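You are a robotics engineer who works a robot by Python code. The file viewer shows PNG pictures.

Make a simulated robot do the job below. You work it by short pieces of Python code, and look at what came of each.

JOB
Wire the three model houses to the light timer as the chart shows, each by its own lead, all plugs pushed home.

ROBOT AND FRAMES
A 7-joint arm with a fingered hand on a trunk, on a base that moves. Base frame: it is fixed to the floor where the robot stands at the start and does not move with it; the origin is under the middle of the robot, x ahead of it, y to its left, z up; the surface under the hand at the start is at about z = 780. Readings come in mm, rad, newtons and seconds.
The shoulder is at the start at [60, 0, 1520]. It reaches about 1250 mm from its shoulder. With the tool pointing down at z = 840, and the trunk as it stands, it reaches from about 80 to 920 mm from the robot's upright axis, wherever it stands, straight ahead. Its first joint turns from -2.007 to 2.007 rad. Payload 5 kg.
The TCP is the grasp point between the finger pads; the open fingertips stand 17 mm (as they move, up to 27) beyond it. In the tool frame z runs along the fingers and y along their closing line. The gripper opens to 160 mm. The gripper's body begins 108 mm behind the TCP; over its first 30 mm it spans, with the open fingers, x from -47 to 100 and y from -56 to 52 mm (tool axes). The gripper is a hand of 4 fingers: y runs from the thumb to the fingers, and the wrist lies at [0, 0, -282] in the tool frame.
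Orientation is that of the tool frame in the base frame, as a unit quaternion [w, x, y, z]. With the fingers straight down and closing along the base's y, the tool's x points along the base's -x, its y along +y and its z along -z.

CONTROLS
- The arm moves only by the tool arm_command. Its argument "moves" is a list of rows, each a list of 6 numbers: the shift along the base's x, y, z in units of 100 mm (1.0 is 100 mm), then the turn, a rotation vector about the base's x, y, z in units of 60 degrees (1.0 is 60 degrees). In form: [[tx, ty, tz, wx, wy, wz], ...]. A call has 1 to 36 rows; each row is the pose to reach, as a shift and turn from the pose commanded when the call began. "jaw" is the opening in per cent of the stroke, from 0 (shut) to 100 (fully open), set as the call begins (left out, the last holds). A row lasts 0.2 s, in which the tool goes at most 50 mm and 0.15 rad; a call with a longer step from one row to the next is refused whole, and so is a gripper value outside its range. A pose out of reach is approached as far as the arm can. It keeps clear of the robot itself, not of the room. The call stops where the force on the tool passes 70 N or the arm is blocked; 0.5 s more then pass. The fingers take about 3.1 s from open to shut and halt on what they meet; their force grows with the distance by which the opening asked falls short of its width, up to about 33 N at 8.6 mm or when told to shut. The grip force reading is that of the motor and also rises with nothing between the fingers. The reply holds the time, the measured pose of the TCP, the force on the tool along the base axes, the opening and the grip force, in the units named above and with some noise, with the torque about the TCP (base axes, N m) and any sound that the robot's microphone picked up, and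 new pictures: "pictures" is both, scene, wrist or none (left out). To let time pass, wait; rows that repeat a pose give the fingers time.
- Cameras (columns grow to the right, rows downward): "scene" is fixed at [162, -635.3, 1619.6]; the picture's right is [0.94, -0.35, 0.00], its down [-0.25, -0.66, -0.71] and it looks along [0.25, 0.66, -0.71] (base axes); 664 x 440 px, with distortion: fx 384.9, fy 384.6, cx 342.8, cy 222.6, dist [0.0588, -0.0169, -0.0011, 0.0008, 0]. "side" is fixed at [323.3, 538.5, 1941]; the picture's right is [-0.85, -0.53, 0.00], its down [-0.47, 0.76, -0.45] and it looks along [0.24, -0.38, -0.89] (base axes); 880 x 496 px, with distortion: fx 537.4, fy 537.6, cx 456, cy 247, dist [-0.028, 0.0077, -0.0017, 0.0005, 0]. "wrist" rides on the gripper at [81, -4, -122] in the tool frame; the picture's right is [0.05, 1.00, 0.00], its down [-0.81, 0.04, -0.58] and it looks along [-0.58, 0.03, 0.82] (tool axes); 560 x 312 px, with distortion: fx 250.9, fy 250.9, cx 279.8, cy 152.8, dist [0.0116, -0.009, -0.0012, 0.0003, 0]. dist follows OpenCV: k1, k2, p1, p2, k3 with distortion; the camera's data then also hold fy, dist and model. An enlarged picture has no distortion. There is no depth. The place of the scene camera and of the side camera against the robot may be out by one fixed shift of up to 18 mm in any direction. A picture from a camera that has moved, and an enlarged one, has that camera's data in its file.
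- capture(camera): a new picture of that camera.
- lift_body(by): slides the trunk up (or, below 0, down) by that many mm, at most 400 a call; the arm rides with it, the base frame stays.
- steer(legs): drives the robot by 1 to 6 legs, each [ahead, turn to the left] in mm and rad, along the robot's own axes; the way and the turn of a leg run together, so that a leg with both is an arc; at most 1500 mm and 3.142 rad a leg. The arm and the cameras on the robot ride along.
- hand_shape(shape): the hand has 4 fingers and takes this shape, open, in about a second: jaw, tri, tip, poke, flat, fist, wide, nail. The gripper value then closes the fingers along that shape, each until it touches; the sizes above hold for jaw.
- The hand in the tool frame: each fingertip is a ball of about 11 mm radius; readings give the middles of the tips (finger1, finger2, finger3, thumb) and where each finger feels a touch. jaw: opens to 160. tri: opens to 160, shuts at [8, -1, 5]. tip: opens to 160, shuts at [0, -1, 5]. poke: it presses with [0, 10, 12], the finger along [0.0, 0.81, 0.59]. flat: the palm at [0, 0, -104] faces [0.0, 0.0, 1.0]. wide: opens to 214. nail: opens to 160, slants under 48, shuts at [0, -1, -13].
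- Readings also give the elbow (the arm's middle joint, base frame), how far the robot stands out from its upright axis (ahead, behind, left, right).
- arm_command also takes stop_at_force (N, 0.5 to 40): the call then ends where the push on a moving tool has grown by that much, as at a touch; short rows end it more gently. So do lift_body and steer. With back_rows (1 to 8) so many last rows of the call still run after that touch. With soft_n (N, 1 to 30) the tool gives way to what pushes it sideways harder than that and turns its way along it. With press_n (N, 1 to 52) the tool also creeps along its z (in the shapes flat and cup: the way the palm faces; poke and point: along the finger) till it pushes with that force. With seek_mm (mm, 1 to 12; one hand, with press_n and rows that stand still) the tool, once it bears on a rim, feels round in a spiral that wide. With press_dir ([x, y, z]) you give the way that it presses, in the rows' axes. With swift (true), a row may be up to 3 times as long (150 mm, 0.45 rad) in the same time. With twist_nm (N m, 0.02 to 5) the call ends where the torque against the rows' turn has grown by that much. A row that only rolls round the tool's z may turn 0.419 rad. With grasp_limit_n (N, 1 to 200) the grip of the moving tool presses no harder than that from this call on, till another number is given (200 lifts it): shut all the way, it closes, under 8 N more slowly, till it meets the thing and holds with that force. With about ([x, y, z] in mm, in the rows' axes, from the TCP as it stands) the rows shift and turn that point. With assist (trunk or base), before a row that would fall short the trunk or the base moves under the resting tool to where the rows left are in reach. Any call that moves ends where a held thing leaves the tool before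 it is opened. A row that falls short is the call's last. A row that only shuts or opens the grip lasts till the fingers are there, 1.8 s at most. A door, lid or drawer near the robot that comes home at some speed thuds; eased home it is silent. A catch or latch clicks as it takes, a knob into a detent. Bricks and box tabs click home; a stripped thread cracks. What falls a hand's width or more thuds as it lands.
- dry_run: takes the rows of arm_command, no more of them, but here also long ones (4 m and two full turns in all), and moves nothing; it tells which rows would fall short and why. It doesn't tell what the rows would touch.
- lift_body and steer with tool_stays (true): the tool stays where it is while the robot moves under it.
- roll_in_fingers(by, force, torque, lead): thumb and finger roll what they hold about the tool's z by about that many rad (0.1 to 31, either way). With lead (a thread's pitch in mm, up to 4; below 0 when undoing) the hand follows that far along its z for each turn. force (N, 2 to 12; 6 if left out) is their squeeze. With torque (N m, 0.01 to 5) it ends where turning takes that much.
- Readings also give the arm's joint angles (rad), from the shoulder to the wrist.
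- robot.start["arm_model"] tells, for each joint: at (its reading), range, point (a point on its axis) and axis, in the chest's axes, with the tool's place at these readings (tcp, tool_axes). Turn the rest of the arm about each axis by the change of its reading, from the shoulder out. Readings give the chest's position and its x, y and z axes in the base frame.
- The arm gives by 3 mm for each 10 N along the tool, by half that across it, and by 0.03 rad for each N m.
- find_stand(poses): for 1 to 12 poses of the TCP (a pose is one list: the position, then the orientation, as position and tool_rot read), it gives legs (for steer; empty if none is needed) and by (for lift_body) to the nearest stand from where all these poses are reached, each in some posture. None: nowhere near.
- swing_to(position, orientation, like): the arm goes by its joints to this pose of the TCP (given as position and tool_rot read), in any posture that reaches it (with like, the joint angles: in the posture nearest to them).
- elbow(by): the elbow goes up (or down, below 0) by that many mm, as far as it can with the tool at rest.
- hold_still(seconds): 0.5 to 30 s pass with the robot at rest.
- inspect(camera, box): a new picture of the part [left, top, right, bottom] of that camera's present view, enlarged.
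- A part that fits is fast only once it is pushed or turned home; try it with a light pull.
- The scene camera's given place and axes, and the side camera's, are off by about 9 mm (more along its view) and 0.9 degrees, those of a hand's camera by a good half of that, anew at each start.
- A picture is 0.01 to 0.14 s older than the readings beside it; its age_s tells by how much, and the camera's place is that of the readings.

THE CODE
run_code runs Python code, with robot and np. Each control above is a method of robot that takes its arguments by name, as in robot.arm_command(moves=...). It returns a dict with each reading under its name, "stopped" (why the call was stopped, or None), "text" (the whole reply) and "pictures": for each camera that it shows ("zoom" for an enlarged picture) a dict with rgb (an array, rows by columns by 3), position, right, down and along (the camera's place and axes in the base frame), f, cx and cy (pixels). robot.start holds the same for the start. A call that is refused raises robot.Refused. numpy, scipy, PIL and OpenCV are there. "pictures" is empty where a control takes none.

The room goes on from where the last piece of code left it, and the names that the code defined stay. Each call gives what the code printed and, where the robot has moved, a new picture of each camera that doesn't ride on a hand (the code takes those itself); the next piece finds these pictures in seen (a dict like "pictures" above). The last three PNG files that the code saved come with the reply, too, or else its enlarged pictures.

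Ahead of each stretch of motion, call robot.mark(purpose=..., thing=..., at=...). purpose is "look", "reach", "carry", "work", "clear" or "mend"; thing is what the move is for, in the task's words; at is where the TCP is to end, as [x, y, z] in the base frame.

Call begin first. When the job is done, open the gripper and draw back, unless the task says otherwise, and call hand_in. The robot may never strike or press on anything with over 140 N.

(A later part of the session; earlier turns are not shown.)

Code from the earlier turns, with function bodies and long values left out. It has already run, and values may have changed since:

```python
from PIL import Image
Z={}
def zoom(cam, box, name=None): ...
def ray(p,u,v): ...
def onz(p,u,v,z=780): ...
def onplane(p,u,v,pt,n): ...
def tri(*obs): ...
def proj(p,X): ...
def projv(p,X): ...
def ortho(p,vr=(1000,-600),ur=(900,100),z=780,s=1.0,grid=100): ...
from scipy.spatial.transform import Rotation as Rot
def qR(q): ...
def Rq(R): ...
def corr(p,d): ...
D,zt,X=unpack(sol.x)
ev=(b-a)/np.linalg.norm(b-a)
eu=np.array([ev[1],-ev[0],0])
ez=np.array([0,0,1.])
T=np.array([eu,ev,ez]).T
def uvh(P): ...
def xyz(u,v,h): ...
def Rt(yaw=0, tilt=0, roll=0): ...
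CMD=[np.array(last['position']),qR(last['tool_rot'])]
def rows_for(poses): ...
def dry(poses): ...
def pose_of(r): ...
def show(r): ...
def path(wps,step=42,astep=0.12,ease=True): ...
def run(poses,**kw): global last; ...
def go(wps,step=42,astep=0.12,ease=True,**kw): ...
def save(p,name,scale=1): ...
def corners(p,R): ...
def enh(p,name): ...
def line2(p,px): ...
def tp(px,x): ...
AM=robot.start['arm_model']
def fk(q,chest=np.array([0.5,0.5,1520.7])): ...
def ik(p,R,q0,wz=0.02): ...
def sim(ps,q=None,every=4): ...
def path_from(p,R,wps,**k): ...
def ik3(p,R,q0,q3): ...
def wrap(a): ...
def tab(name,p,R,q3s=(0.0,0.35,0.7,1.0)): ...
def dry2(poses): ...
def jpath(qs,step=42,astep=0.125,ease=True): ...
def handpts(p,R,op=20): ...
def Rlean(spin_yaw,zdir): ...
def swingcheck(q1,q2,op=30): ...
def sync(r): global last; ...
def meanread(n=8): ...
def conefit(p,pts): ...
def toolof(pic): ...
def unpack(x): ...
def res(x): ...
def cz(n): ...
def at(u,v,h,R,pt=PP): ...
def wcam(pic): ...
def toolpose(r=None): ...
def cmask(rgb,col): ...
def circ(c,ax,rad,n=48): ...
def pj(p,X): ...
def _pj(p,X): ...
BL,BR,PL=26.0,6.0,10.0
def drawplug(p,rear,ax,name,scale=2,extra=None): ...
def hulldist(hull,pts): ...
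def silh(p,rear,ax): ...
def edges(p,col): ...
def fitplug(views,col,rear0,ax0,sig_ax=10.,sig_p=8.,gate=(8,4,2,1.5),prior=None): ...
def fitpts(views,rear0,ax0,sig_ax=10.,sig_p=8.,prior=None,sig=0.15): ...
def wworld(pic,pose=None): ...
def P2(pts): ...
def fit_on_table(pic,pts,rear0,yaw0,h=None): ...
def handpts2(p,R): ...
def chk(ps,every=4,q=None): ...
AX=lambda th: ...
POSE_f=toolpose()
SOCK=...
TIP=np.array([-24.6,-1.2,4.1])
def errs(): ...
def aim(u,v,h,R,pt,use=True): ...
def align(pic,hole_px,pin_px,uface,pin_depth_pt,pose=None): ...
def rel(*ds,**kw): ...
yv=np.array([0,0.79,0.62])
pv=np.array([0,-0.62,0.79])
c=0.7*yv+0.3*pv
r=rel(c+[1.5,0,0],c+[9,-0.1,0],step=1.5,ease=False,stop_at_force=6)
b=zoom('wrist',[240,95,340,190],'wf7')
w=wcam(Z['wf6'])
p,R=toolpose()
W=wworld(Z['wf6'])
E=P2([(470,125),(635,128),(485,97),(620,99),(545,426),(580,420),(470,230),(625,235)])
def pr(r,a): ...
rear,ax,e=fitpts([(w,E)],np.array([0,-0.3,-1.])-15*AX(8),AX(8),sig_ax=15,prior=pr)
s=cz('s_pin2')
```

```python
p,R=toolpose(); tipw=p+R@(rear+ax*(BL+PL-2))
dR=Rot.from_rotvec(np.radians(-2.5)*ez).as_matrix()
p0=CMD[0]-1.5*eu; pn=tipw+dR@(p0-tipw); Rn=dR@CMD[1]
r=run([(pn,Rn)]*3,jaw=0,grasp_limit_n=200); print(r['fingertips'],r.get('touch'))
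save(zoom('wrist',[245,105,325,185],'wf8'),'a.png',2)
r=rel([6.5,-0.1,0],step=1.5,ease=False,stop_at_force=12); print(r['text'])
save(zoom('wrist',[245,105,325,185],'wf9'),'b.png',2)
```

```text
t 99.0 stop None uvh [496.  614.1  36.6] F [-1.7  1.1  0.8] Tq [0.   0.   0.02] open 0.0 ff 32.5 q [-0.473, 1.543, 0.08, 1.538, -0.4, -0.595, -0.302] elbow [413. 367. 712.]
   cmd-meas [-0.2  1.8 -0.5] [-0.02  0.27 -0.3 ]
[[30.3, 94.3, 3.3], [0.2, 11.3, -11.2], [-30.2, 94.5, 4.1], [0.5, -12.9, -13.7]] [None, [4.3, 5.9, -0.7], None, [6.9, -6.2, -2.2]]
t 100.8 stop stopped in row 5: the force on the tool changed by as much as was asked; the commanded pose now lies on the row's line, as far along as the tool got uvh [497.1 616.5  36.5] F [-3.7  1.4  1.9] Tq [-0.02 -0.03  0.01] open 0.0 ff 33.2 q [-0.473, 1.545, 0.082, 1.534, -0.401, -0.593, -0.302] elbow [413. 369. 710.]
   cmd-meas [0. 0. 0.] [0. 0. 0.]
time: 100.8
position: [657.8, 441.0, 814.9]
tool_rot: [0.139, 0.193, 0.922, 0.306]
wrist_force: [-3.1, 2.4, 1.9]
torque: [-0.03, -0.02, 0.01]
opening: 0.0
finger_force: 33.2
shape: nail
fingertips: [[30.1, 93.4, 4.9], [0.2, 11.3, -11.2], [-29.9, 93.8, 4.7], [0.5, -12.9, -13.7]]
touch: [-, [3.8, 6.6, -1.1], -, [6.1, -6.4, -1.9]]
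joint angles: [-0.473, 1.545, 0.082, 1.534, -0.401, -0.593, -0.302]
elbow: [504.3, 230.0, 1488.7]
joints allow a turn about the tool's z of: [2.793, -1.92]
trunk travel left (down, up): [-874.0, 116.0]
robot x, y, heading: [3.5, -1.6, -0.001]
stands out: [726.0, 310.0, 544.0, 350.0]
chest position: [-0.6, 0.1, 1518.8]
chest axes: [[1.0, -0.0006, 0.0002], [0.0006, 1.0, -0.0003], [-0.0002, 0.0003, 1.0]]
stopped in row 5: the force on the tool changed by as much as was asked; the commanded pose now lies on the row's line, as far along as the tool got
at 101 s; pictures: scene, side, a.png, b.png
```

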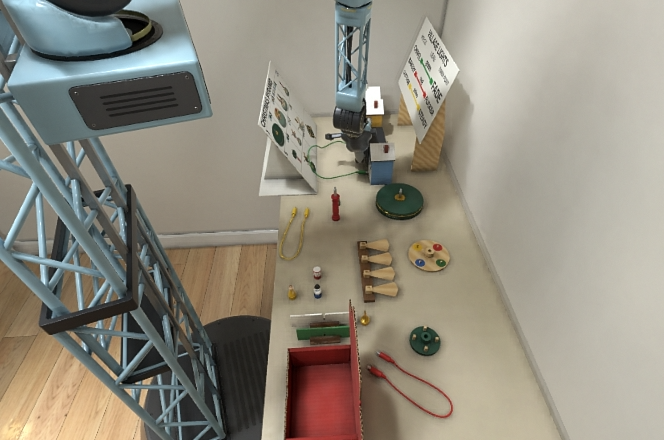

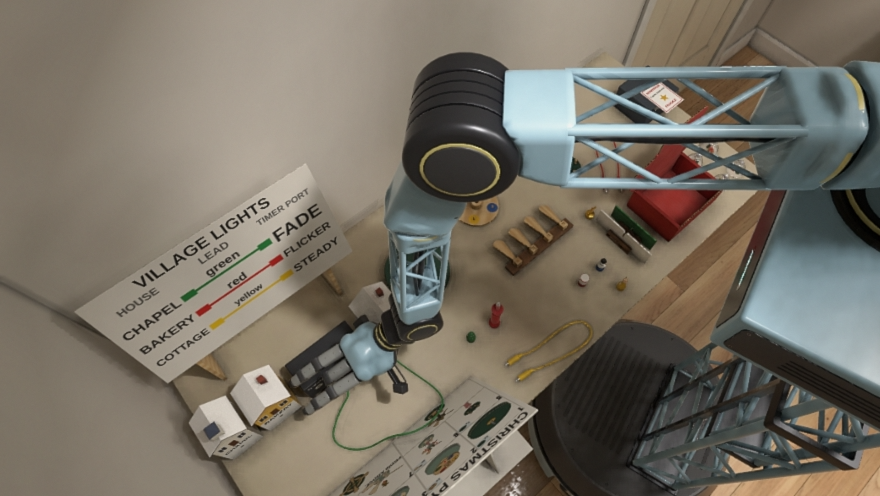

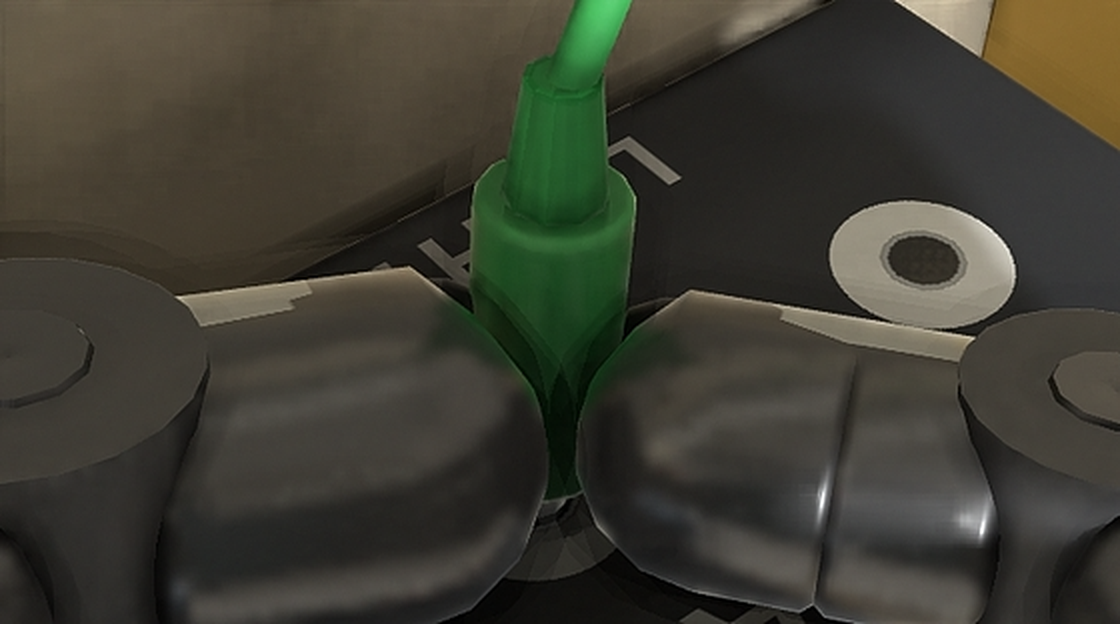

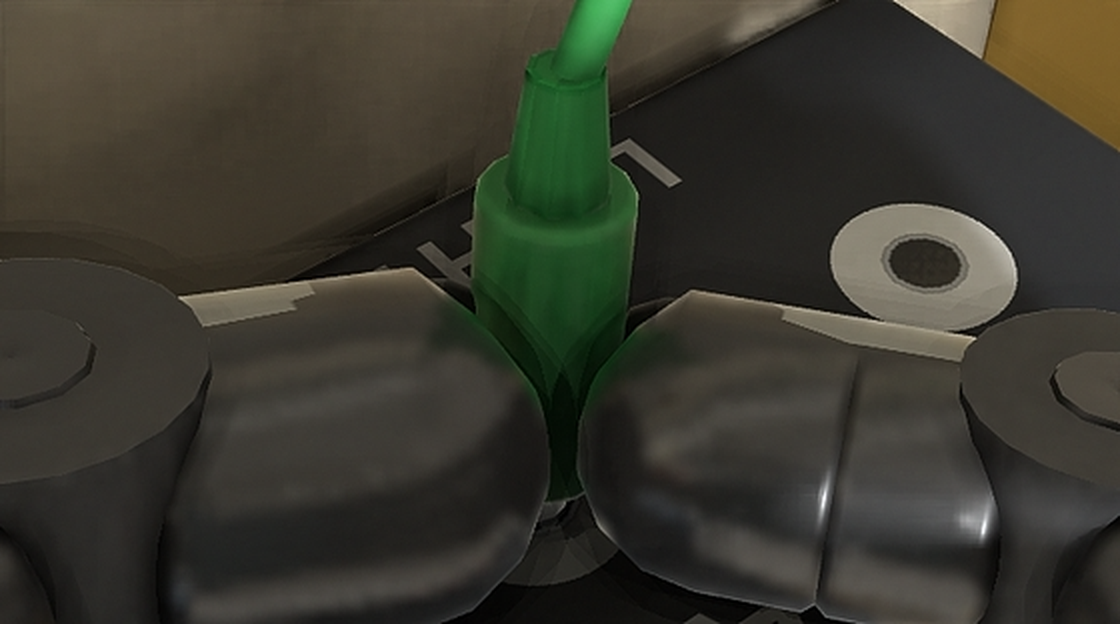

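```python
b=zoom('wrist',[260,150,305,190],'wf10')
im=b['rgb'].astype(float); im=np.clip((im/255)**0.6*330,0,255).astype(np.uint8)
Image.fromarray(im).resize((1120,624),Image.LANCZOS).save('a.png')
print(b['f'],b['cx'],b['cy'])
for nm in ('wf5','wf4'):
    im=Z[nm]['rgb'][190:312,190:360].astype(float); im=np.clip((im/255)**0.6*300,0,255).astype(np.uint8)
    Image.fromarray(im).resize((850,610),Image.LANCZOS).save(nm+'.png')
```

```text
1953.5 258.9 21.9
at 101 s; pictures: a.png, wf5.png, wf4.png
```

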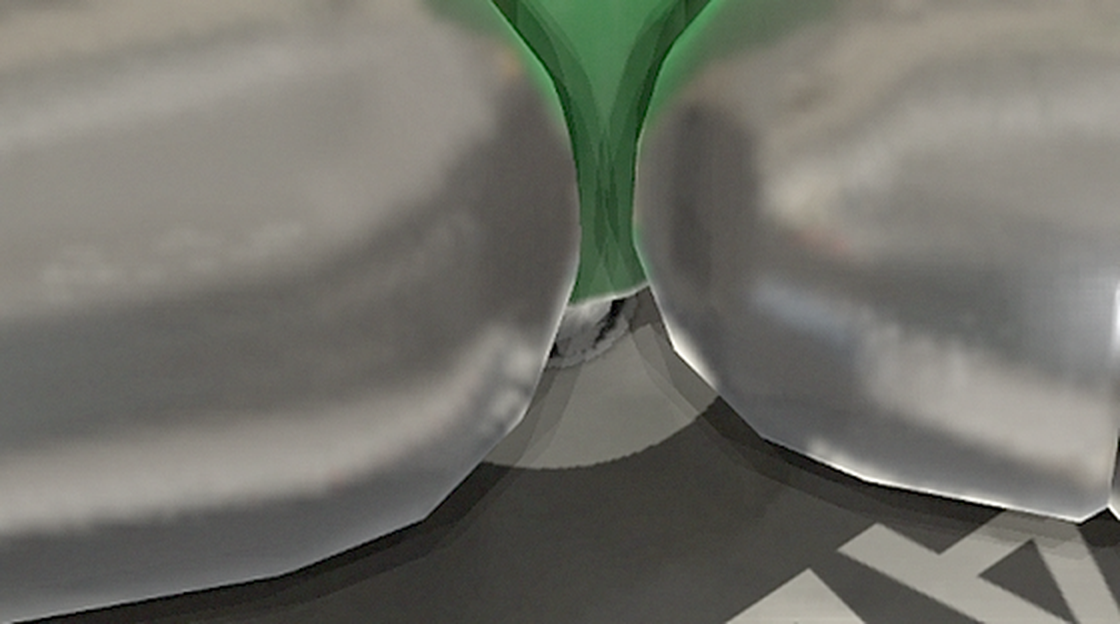

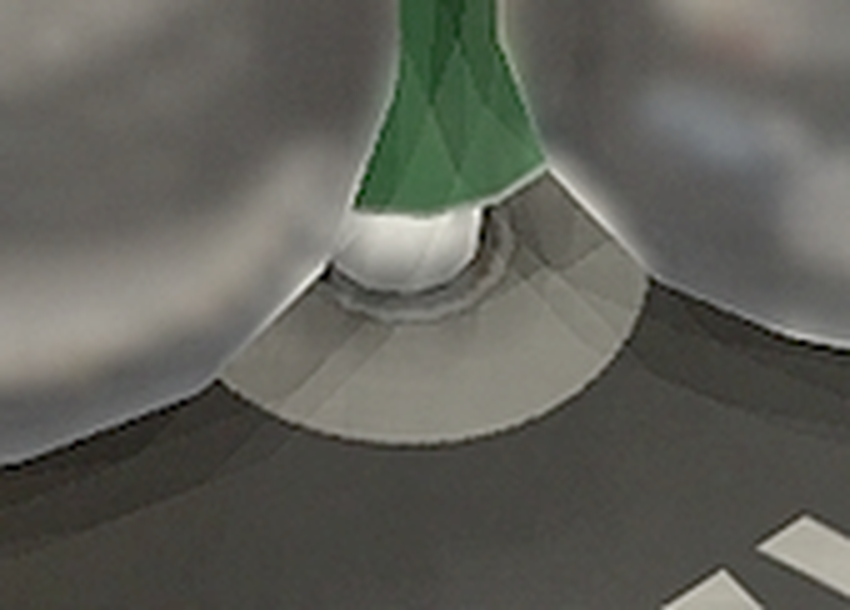

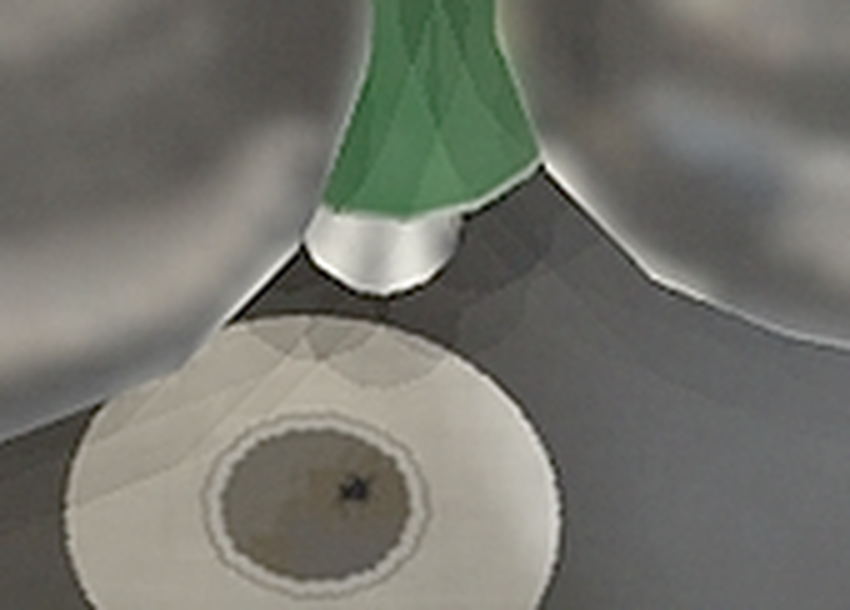

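```python
def extra(r): return [l for l in r['text'].split('\n') if not any(l.startswith(k) for k in ('time','position','tool_rot','wrist_force','torque','opening','finger_force','shape','joint','elbow','trunk','robot x','stands','chest'))]
r=rel([9,-0.1+0.3,0.3],step=1.5,ease=False,stop_at_force=18); print(extra(r))
save(zoom('wrist',[245,105,325,185],'wf9'),'b.png',2)
```

```text
t 102.7 stop None uvh [502.6 614.4  36.7] F [-8.1 -2.   3.6] Tq [-0.09 -0.38 -0.43] open 0.2 ff 33.4 q [-0.478, 1.543, 0.072, 1.531, -0.375, -0.592, -0.304] elbow [409. 372. 713.]
   cmd-meas [3.5 2.4 0.1] [0.68 0.52 1.03]
['fingertips: [[30.1, 93.4, 4.9], [0.0, 6.9, -14.7], [-29.9, 93.8, 4.7], [-0.1, -8.9, -17.1]]', 'touch: [-, [-9.3, 33.0, -15.8], -, [-13.0, -33.1, -18.6]]']
at 103 s; pictures: scene, side, b.png
```

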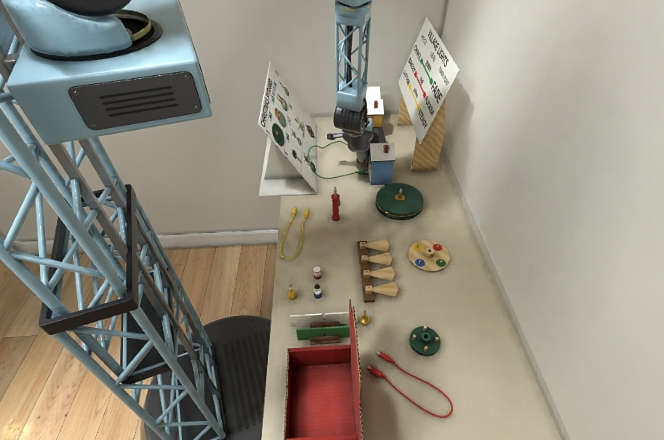

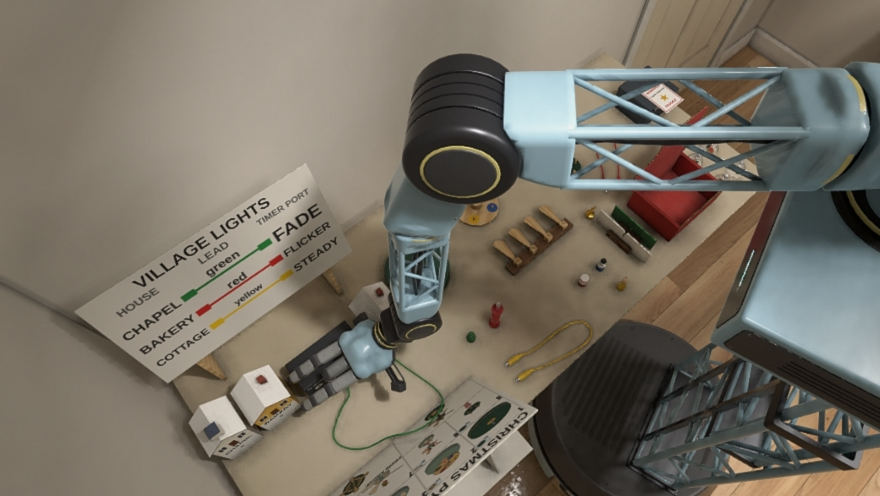

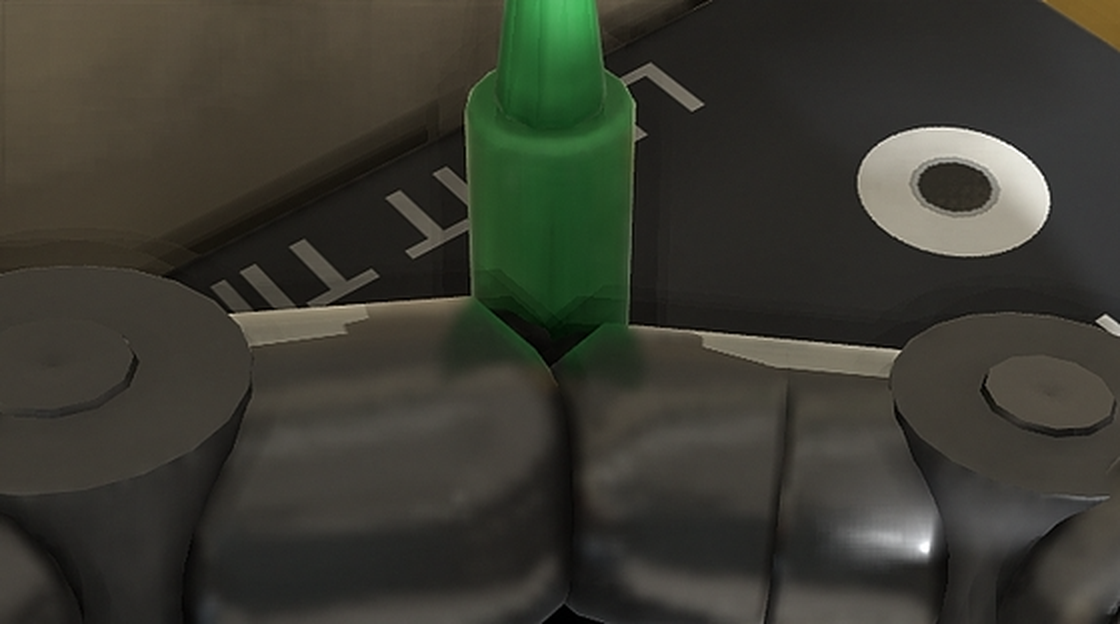

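```python
robot.mark(purpose='clear',thing='green lead plug in FADE',at=list(map(float,CMD[0]+T@(pv*45+[-30,0,0]))))
r=rel(pv*4+[-6,0,0],pv*45+[-30,0,0],step=15); print(extra(r))
save(zoom('wrist',[225,60,345,170],'wf11'),'a.png',2); save(zoom('scene',[345,130,385,170],'c_pin2'),'b.png'); save(zoom('side',[310,340,380,400],'s_pin2'),'c.png')
```

```text
t 104.3 stop None uvh [475.1 586.3  74.1] F [ 0.1 -0.5  0. ] Tq [-0.02 -0.02 -0.02] open 0.0 ff 32.7 q [-0.475, 1.461, 0.066, 1.696, -0.367, -0.672, -0.328] elbow [414. 369. 751.]
   cmd-meas [ 0.9  2.5 -1.8] [ 0.04 -0.01  0.39]
['fingertips: [[30.1, 93.4, 4.9], [-0.3, 7.0, -14.5], [-29.1, 94.5, 5.5], [0.0, -9.2, -16.6]]']
at 104 s; pictures: scene, side, a.png, b.png, c.png
```

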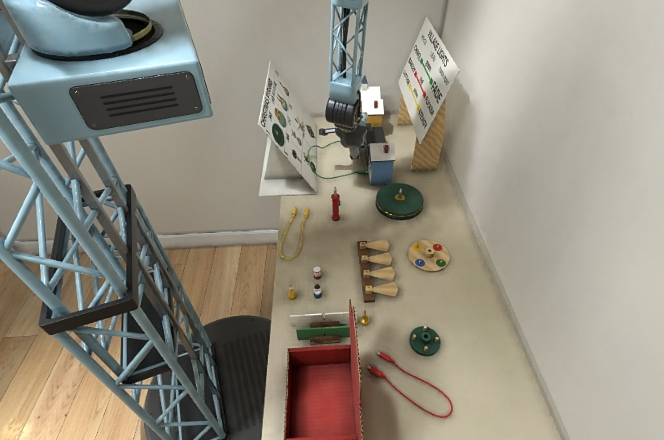

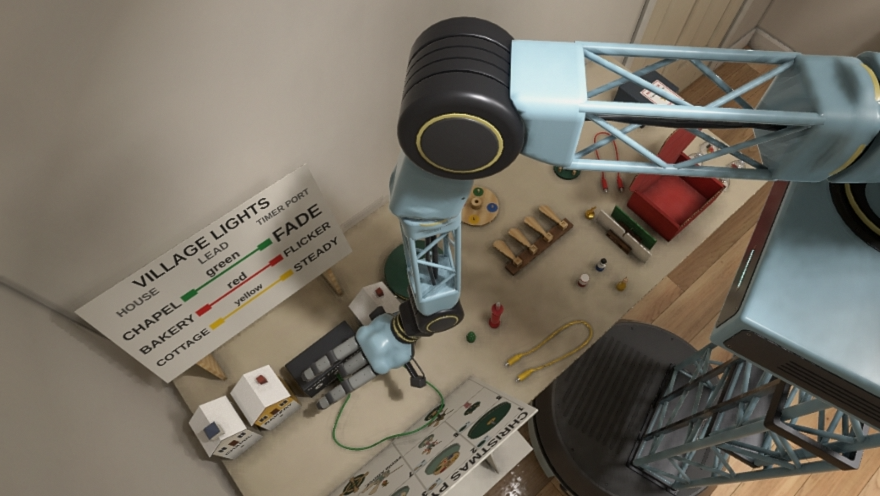

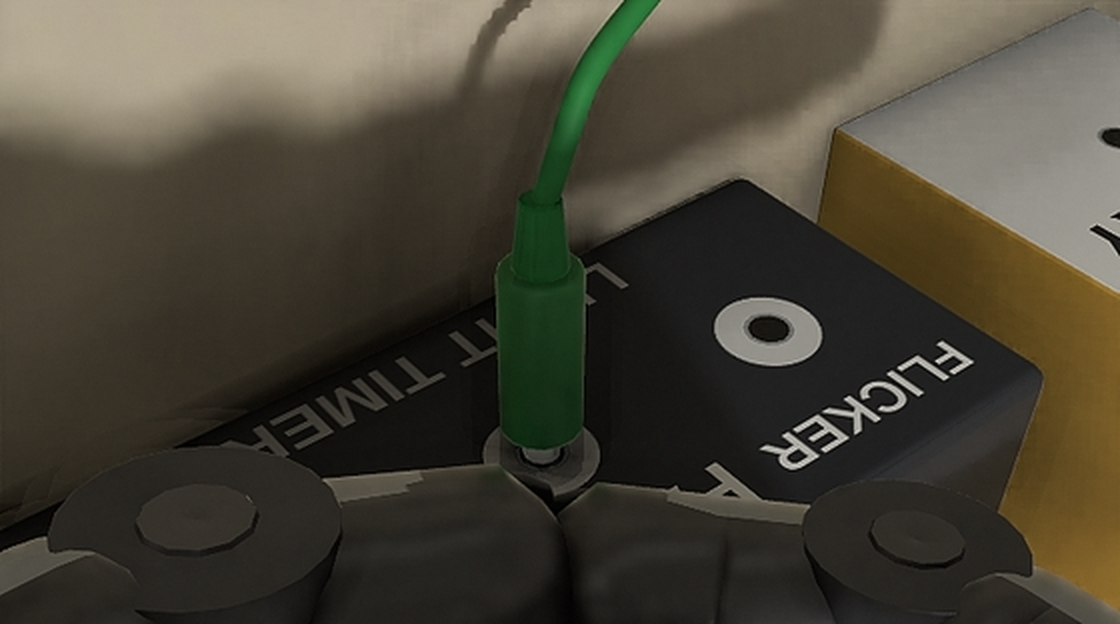

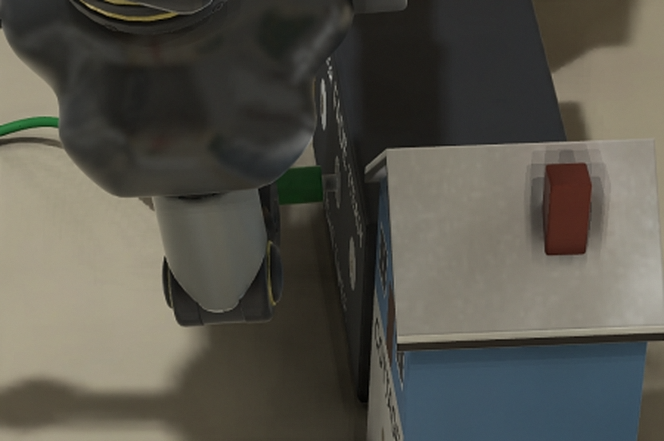

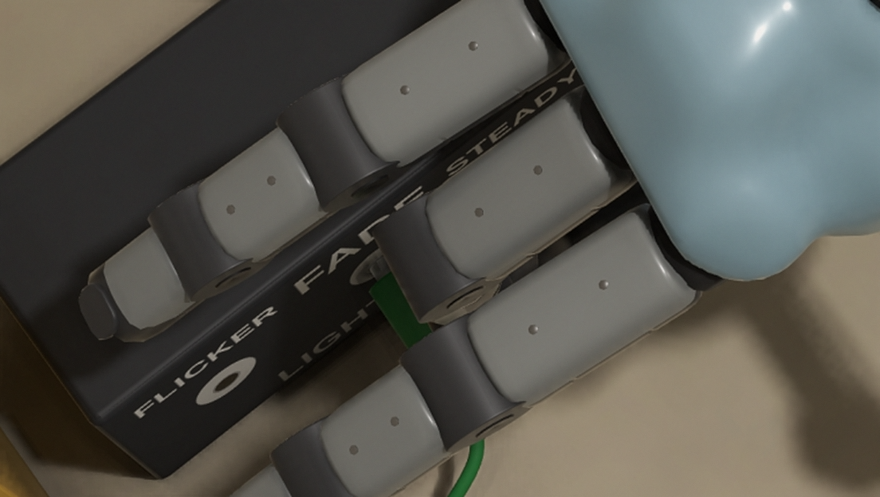

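```python
w=wcam(Z['wn1']); print('MCP nail21',onplane(w,*P2((40,420)),[14,0,0],np.array([1.,0,0])))
w=wcam(Z['w5']); print('MCP jaw40',onplane(w,*P2((243,392)),[14,0,0],np.array([1.,0,0])))
w=wcam(Z['wg1']); print('MCP tip21',onplane(w,*P2((280,381)),[14,0,0],np.array([1.,0,0])))
w=wcam(Z['wf0']); print('MCP nail2',onplane(w,*P2((252,387)),[14,0,0],np.array([1.,0,0])))
a=cz('s_wall'); b=cz('c_wall')
for pa in [(10,77),(150,152),(205,182)]:
    o1,d1=line2(a,pa); o2,d2=line2(b,(340,40)); t=np.linalg.solve(np.array([d1,-d2]).T,o2-o1); print((o1+t[0]*d1).round(0), (o1+d1*(805.5-o1[0])/d1[0]).round(0))
print('table end',uvh(onz(a,440,425,zt+1)),uvh(onz(a,478,494,zt+1)),'back edge',uvh(onz(cz('s_tips'),190,202,zt+1)),uvh(onz(cz('s_g2'),0,222,zt+1)))
W0=wworld(Z['wf0'],POSE_f); print('table end by wrist',uvh(onz(W0,*P2((852,165)),zt+1)),uvh(onz(W0,*P2((945,10)),zt+1)))
CHEST=np.array([0.5,0.5,1520.7])
def fk(q,chest=None):
    chest=CHEST if chest is None else chest
    R=np.eye(3); t=np.zeros(3); pts=[]
    for i in range(7):
        a=np.array(AM['axis'][i]); a/=np.linalg.norm(a); pt=np.array(AM['point'][i])
        pts.append(R@pt+t+chest)
        Ri=Rot.from_rotvec(a*(q[i]-AM['at'][i])).as_matrix()
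        t=R@(pt-Ri@pt)+t; R=R@Ri
    return R@np.array(AM['tcp'])+t+chest, R@np.array(AM['tool_axes']).T, pts
for dz in (-120,-200):
    CHEST[2]=1520.7+dz; print(dz)
    tab('fade tip flipped',xyz(474,616,35),Rt(180,-35,0),(0,0.35,0.7))
    tab('chapel tip flipped',xyz(482,846,35),Rt(180,-35,-5),(0,0.35,0.7))
CHEST[2]=1520.7
```

```text
MCP nail21 [ 14.   -66.9  -53.16]
MCP jaw40 [ 14.   -63.56 -53.62]
MCP tip21 [ 14.   -58.1  -50.39]
MCP nail2 [ 14.   -62.56 -52.24]
[810. 906.] [806. 904.]
[811. 911.] [806. 908.]
[812. 914.] [806. 911.]
table end [523.08 899.29   1.  ] [439.69 903.37   1.  ] back edge [ 777.45 -519.32    1.  ] [801.25  25.55   1.  ]
table end by wrist [521.15 892.17   1.  ] [422.79 893.86   1.  ]
-120
fade tip flipped
   [-0.87  1.32  0.    1.57] A [-1.6   0.56 -2.01] B [ 1.54 -0.56  1.13] elbow [252. 474. 702.]
   [-0.6   1.37  0.35  1.57] A [-1.83  0.84 -2.08] B [ 1.32 -0.84  1.07] elbow [356. 417. 681.]
   [-0.34  1.52  0.7   1.57] A [-2.05  1.13 -2.21] B [ 1.1  -1.13  0.93] elbow [441. 341. 615.]
chapel tip flipped
   [-0.95  1.6  -0.    0.78] A [-0.93  0.71 -2.72] B [ 2.21 -0.71  0.42] elbow [212. 492. 567.]
   [-0.82  1.62  0.35  0.78] A [-1.34  0.85 -2.63] B [ 1.8  -0.85  0.51] elbow [261. 472. 557.]
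   [-0.7   1.69  0.7   0.78] A [-1.71  1.   -2.62] B [ 1.44 -1.    0.52] elbow [300. 447. 530.]
-200
fade tip flipped
   [-0.87  1.17 -0.    1.68] A [-1.54  0.56 -2.09] B [ 1.6  -0.56  1.05] elbow [245. 457. 695.]
   [-0.6   1.22  0.35  1.68] A [-1.74  0.83 -2.12] B [ 1.4  -0.83  1.02] elbow [347. 405. 676.]
   [-0.34  1.36  0.7   1.68] A [-1.94  1.12 -2.22] B [ 1.2  -1.12  0.92] elbow [438. 337. 613.]
chapel tip flipped
   [-0.95  1.43  0.    0.95] A [-0.94  0.71 -2.71] B [ 2.2  -0.71  0.43] elbow [212. 494. 569.]
   [-0.79  1.46  0.35  0.95] A [-1.33  0.86 -2.6 ] B [ 1.81 -0.86  0.54] elbow [273. 471. 558.]
   [-0.65  1.54  0.7   0.95] A [-1.68  1.04 -2.59] B [ 1.47 -1.04  0.55] elbow [324. 442. 524.]
at 104 s; pictures: none, as the robot has not moved
```

```python
W=wworld(Z['wf11']); su,sv,sh=SOCK['fade']
hole=onplane(W,*P2((541,455)),xyz(512,0,0),eu); print('hole',uvh(hole))
rear,ax,e=fitpts([(W,P2([(496,275),(586,272),(500,425),(584,425),(543,449),(516,443),(570,441),(505,260),(577,258)]))],hole-31.5*eu,eu,sig_ax=1.5,sig_p=4,prior=lambda r,a:np.cross(hole-r,a)/0.3)
print('rear',uvh(rear),T.T@ax,'gap',np.linalg.norm(hole-rear)-BL); drawplug(W,rear,ax,'z.png')
Rj=Rt(-0.8,39,20)
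PJ=np.array([0,-1.0,5.0])
robot.mark(purpose='reach',thing='green lead plug in FADE',at=list(map(float,at(472,616,34,Rj,PJ))))
r=go([(xyz(455,600,110),Rt(0,30,22))],step=25)
r=robot.hand_shape(shape='jaw'); last=r
r=go([aim(458,610,66,Rj,PJ)],step=8,jaw=13); print(extra(r))
save(zoom('wrist',[215,70,345,200],'wj1'),'a.png',2); save(zoom('scene',[300,110,390,180],'c_j1'),'b.png')
```

```text
hole [512.   614.73  36.09]
rear [478.93 614.13  36.59] [ 1.    0.02 -0.02] gap 7.07856318604253
t 105.9 stop None uvh [454.1 597.9 108.4] F [ 0.7 -1.2 -0.1] Tq [-0.02 -0.02  0.01] open 0.0 ff 32.5 q [-0.916, 1.384, -0.143, 1.742, 0.452, -0.548, -0.688] elbow [234. 486. 793.]
   cmd-meas [0.9 2.1 1.6] [ 0.02 -0.25  0.18]
t 108.7 stop None uvh [456.8 609.6  70.9] F [0.4 0.  0.1] Tq [-0.01  0.02  0.01] open 62.3 ff 0.1 q [-1.093, 1.52, -0.253, 1.609, 0.799, -0.546, -0.799] elbow [154. 509. 722.]
   cmd-meas [-0.2  1.5 -0.4] [-0.21 -0.03  0.14]
['fingertips: [[30.1, 35.3, 7.1], [-1.0, 35.2, 6.9], [-30.2, 36.2, 6.8], [0.6, -51.1, 4.0]]']
at 109 s; pictures: scene, side, z.png, a.png, b.png
```

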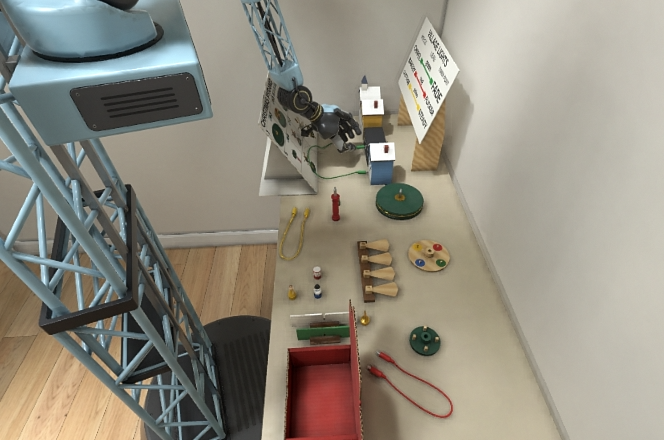

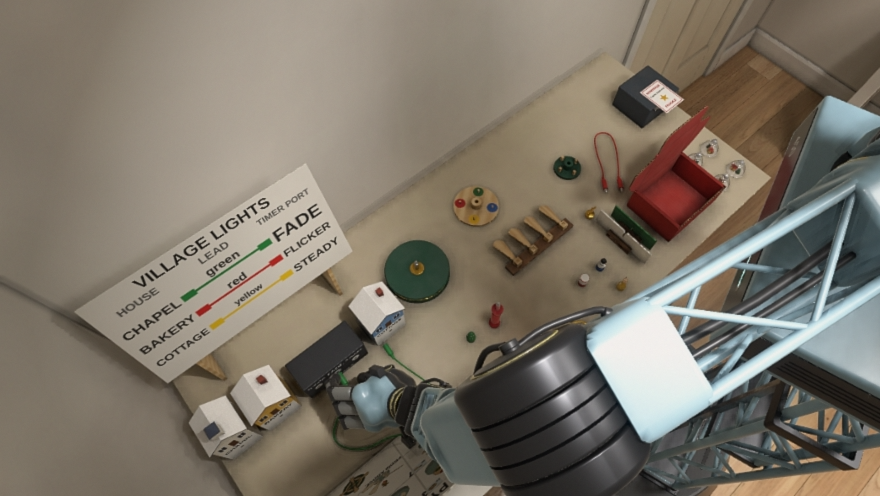

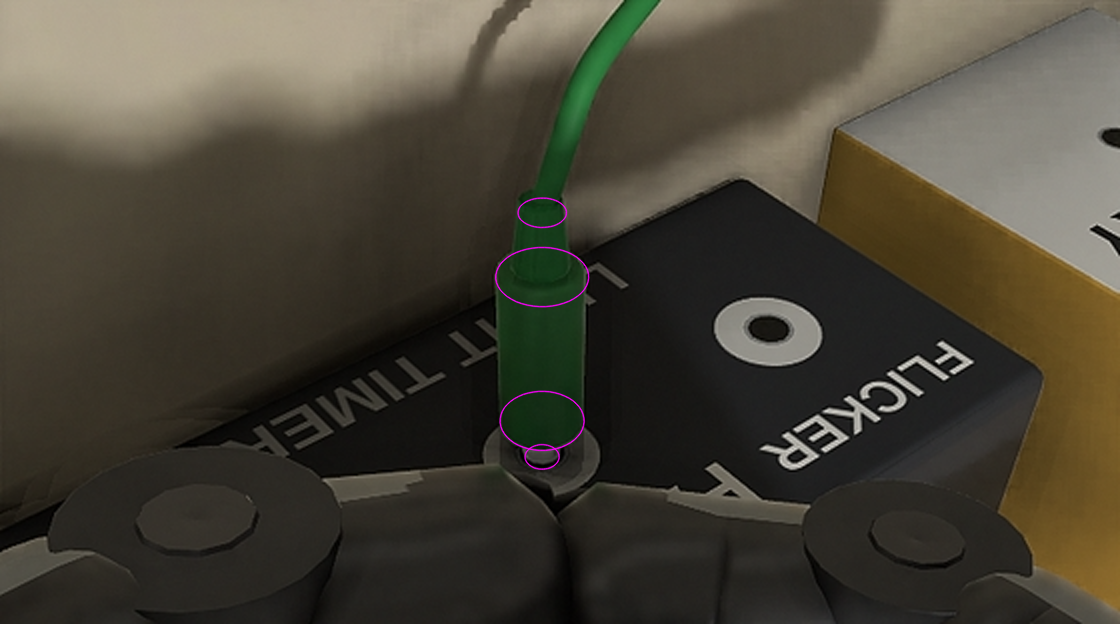

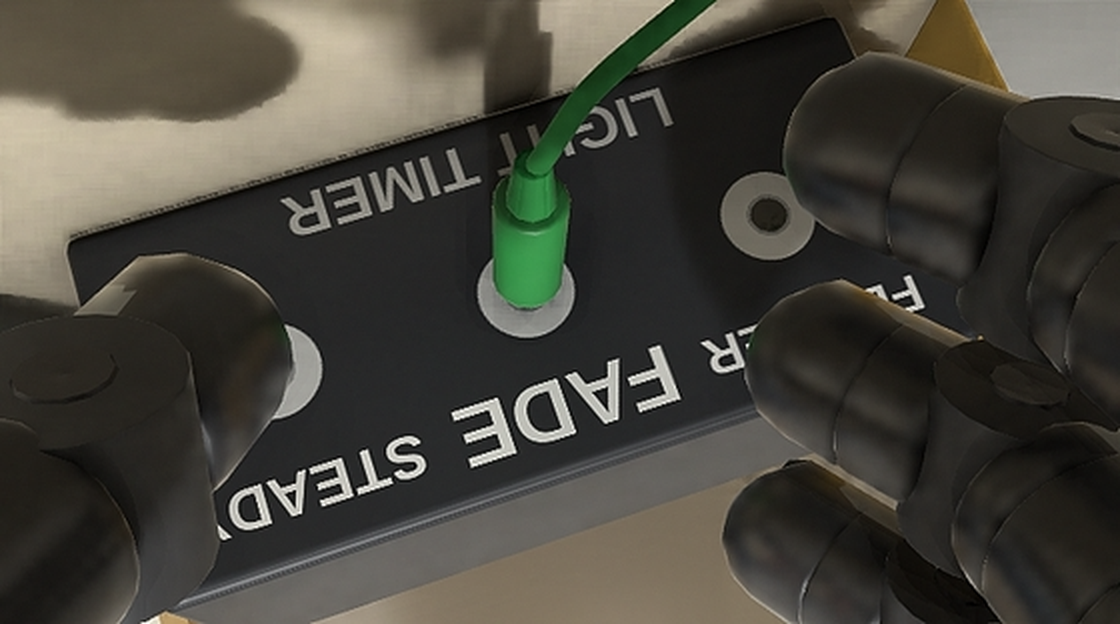

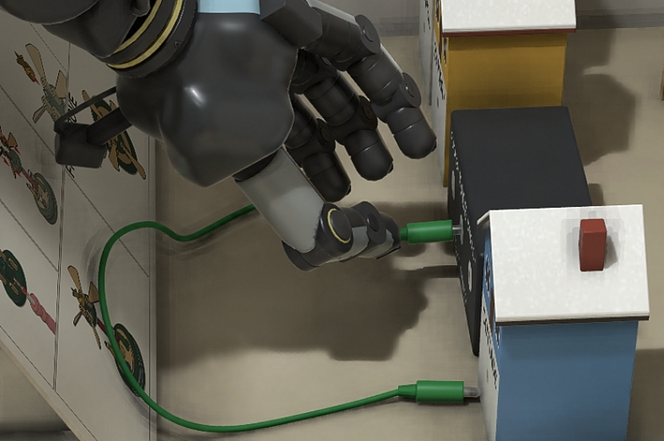

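```python
_zoom=zoom
def zoom(cam,box,name=None):
    p=_zoom(cam,box,name)
    if cam=='wrist': p['pose']=toolpose()
    return p
_ww=wworld
def wworld(pic,pose=None): return _ww(pic,pose or pic.get('pose'))
Z['wj1']['pose']=toolpose(); Wj=wworld(Z['wj1'])
X,e=tri((W,*P2((541,455))),(Wj,*P2((526,291)))); print('hole',uvh(X),e,uvh(onplane(Wj,*P2((526,291)),xyz(511.7,0,0),eu)))
X,e=tri((W,*P2((768,328))),(Wj,*P2((767,215)))); print('flicker',uvh(X),e)
X,e=tri((W,*P2((541,268))),(Wj,*P2((531,203)))); print('rear',uvh(X),e)
X,e=tri((W,*P2((541,200))),(Wj,*P2((533,166)))); print('relief end',uvh(X),e)
c=cz('c_j1'); print('scene',[uvh(onplane(c,*px,xyz(0,616,0),ev)).round(1) for px in [(453,231),(407,233),(463,230)]])
print('B',uvh(onz(c,463,392,zt+7)),uvh(onz(c,417,391,zt+7)))
```

```text
hole [510.17 613.67  37.73] [0.2018322792994298, 0.20183227929960082] [511.7  613.98  37.35]
flicker [509.08 658.81  37.95] [0.11307574594134147, 0.11307574594124466]
rear [478.62 614.98  35.84] [0.3150971843425342, 0.31509718434262923]
relief end [469.11 615.69  34.7 ] [0.23912880888394916, 0.23912880888401897]
scene [array([505.8, 616. ,  30.8]), array([479., 616.,  31.]), array([511.6, 616. ,  31.2])]
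B [499.05 497.5    7.  ] [473.87 500.43   7.  ]
at 109 s; pictures: none, as the robot has not moved
```

```python
r=go([aim(469,612,48,Rj,PJ),aim(471.3,615.5,35.0,Rj,PJ)],step=8,jaw=13); print(extra(r))
p,R=toolpose(); print(uvh(p+R@PJ))
save(zoom('wrist',[225,100,345,200],'wj2'),'a.png',2); save(zoom('scene',[320,120,390,180],'c_j2'),'b.png')
```

```text
t 111.0 stop None uvh [469.2 614.   38.6] F [-0.5  0.3  0.1] Tq [-0.01  0.02  0.  ] open 20.7 ff 0.0 q [-1.084, 1.592, -0.271, 1.511, 0.833, -0.513, -0.827] elbow [159. 505. 685.]
   cmd-meas [-0.2  2.9 -0.8] [ 0.15 -0.03  0.28]
['fingertips: [[30.1, 21.4, 5.7], [0.3, 19.6, 5.9], [-30.0, 20.7, 5.5], [-0.2, -24.3, 3.9]]']
[472.43 614.52  35.37]
at 112 s; pictures: scene, side, a.png, b.png
```

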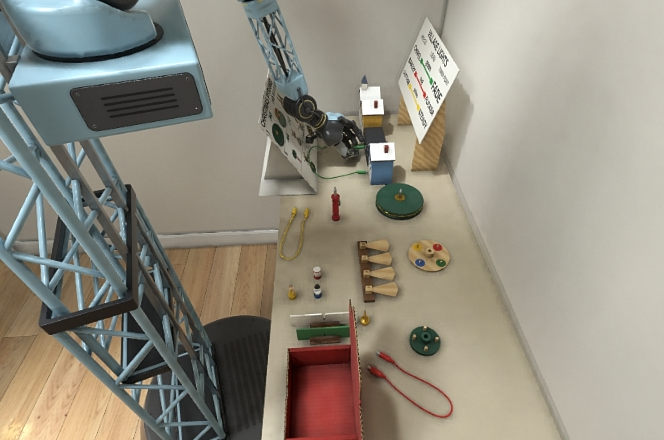

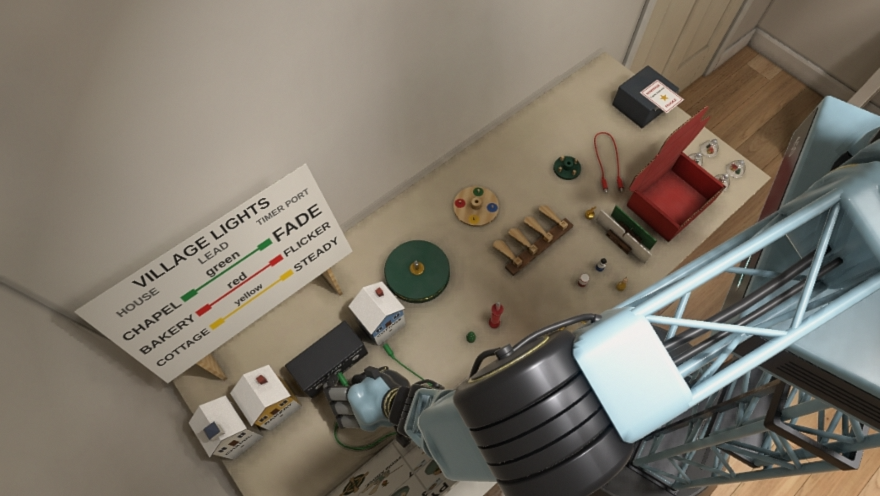

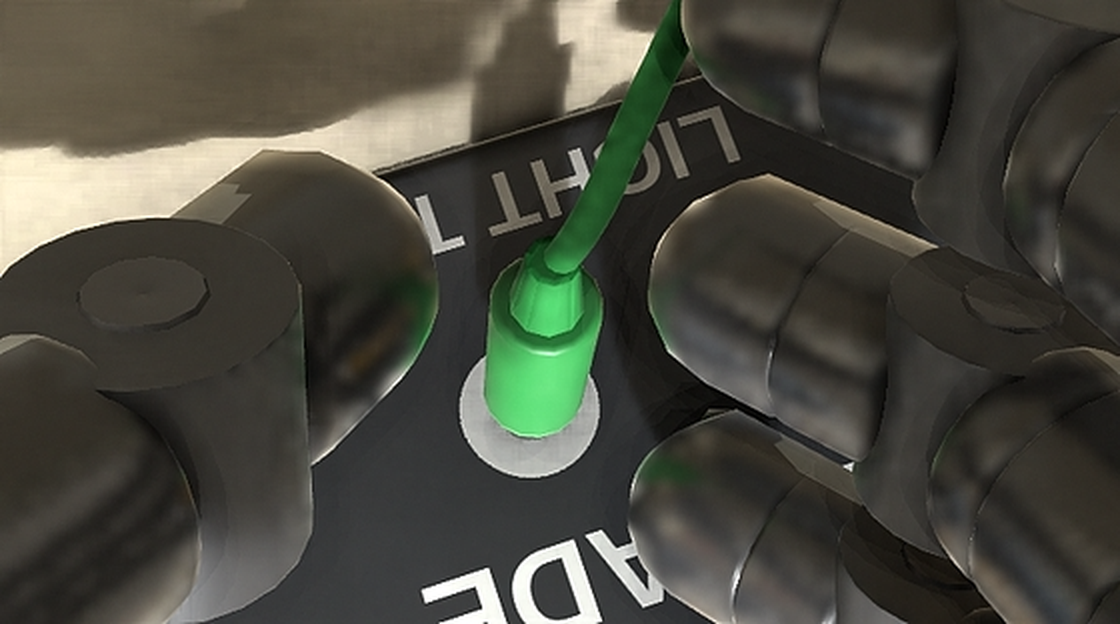

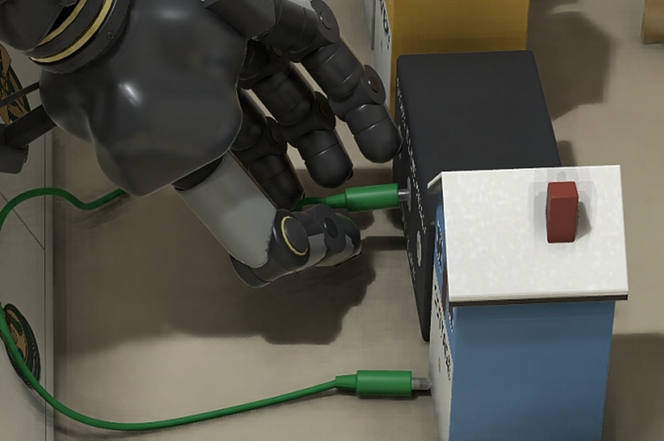

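```python
r=run([tuple(CMD)],jaw=0,grasp_limit_n=10); print(extra(r))
save(zoom('wrist',[225,100,345,200],'wj3'),'a.png',2); save(zoom('scene',[320,120,390,180],'c_j2'),'b.png')
```

```text
t 116.8 stop None uvh [468.8 614.1  38.9] F [-0.8  0.4  0.6] Tq [ 0.01 -0.04  0.04] open 0.3 ff 6.2 q [-1.084, 1.592, -0.269, 1.513, 0.833, -0.513, -0.827] elbow [159. 505. 685.]
   cmd-meas [ 0.1  2.8 -1.1] [ 0.15 -0.03  0.28]
['mean force: [-0.49, 0.17, 0.37]', 'fingertips: [[30.6, 5.7, 6.7], [0.0, 12.6, 6.2], [-30.7, 6.5, 7.0], [-0.3, -16.2, 3.6]]', 'touch: [-, -, [-23.1, 3.8, 19.3], [-1.0, -4.3, 6.6]]']
at 117 s; pictures: scene, side, a.png, b.png
```

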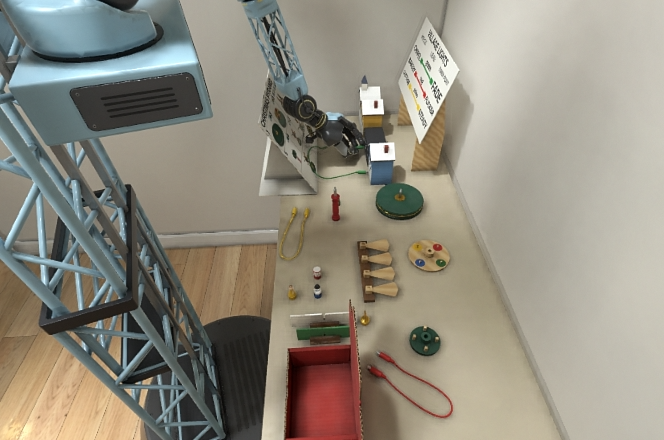

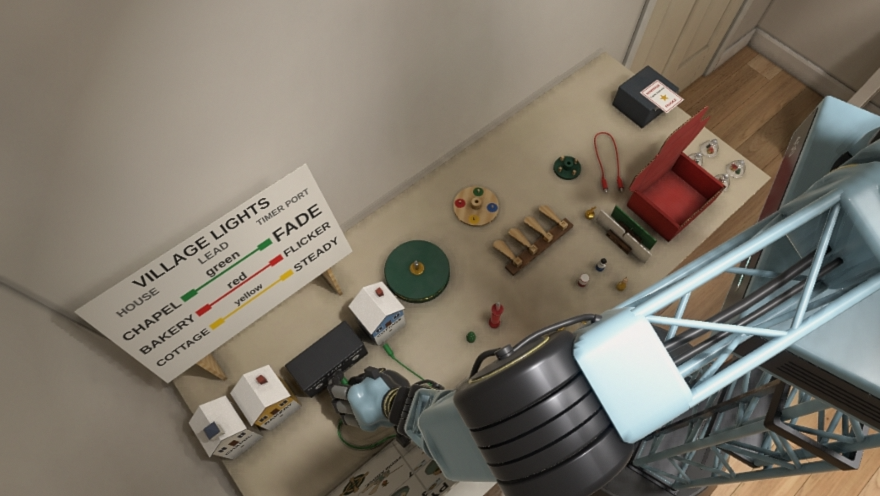

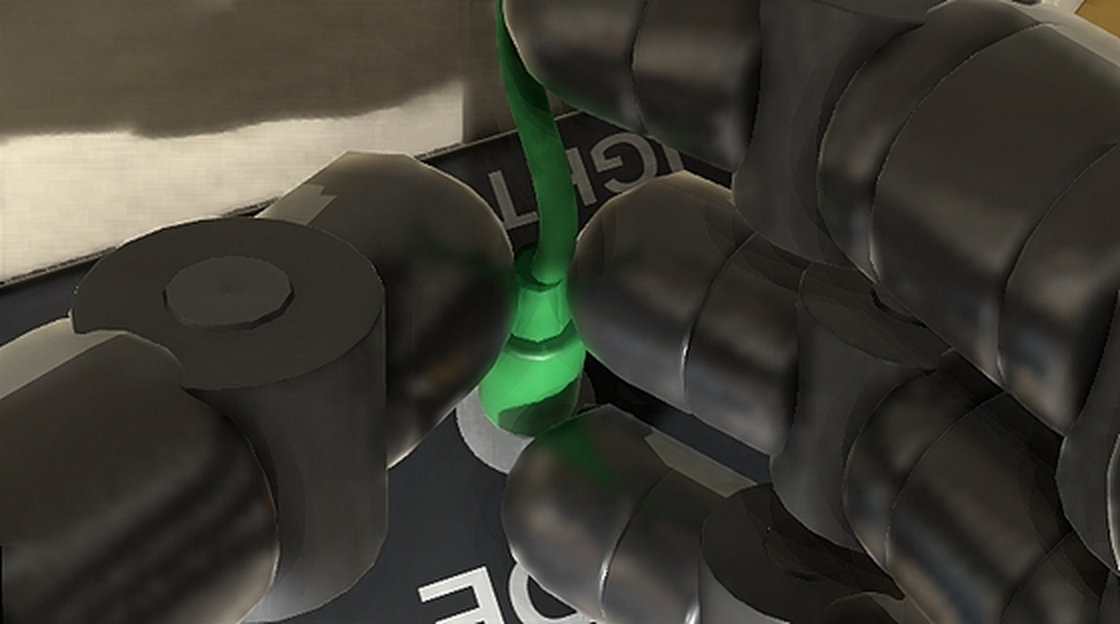

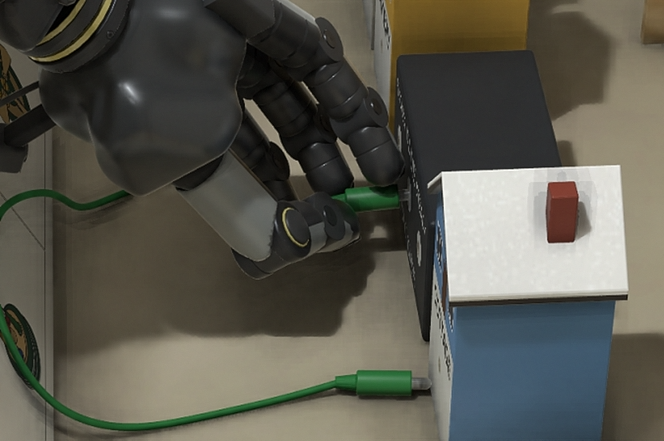

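```python
r=run([tuple(CMD)]*3,jaw=0,grasp_limit_n=18); print(extra(r))
save(zoom('wrist',[225,100,345,200],'wj3'),'a.png',2)
```

```text
t 117.7 stop None uvh [469.8 614.2  38.5] F [-1.3  0.   2.2] Tq [ 0.04 -0.07  0.09] open 0.3 ff 18.1 q [-1.086, 1.592, -0.271, 1.513, 0.831, -0.515, -0.827] elbow [159. 505. 685.]
   cmd-meas [-0.9  2.7 -0.7] [ 0.17 -0.12  0.16]
['mean force: [-0.15, 0.81, 1.48]', 'fingertips: [[30.4, -0.4, 2.2], [0.5, 12.8, 6.9], [-30.8, 7.0, 6.7], [-0.2, -10.7, 3.9]]', 'touch: [-, [-0.1, 5.4, 7.0], [-23.1, 4.2, 17.9], [-0.7, -2.3, 7.6]]']
at 118 s; pictures: scene, side, a.png
```

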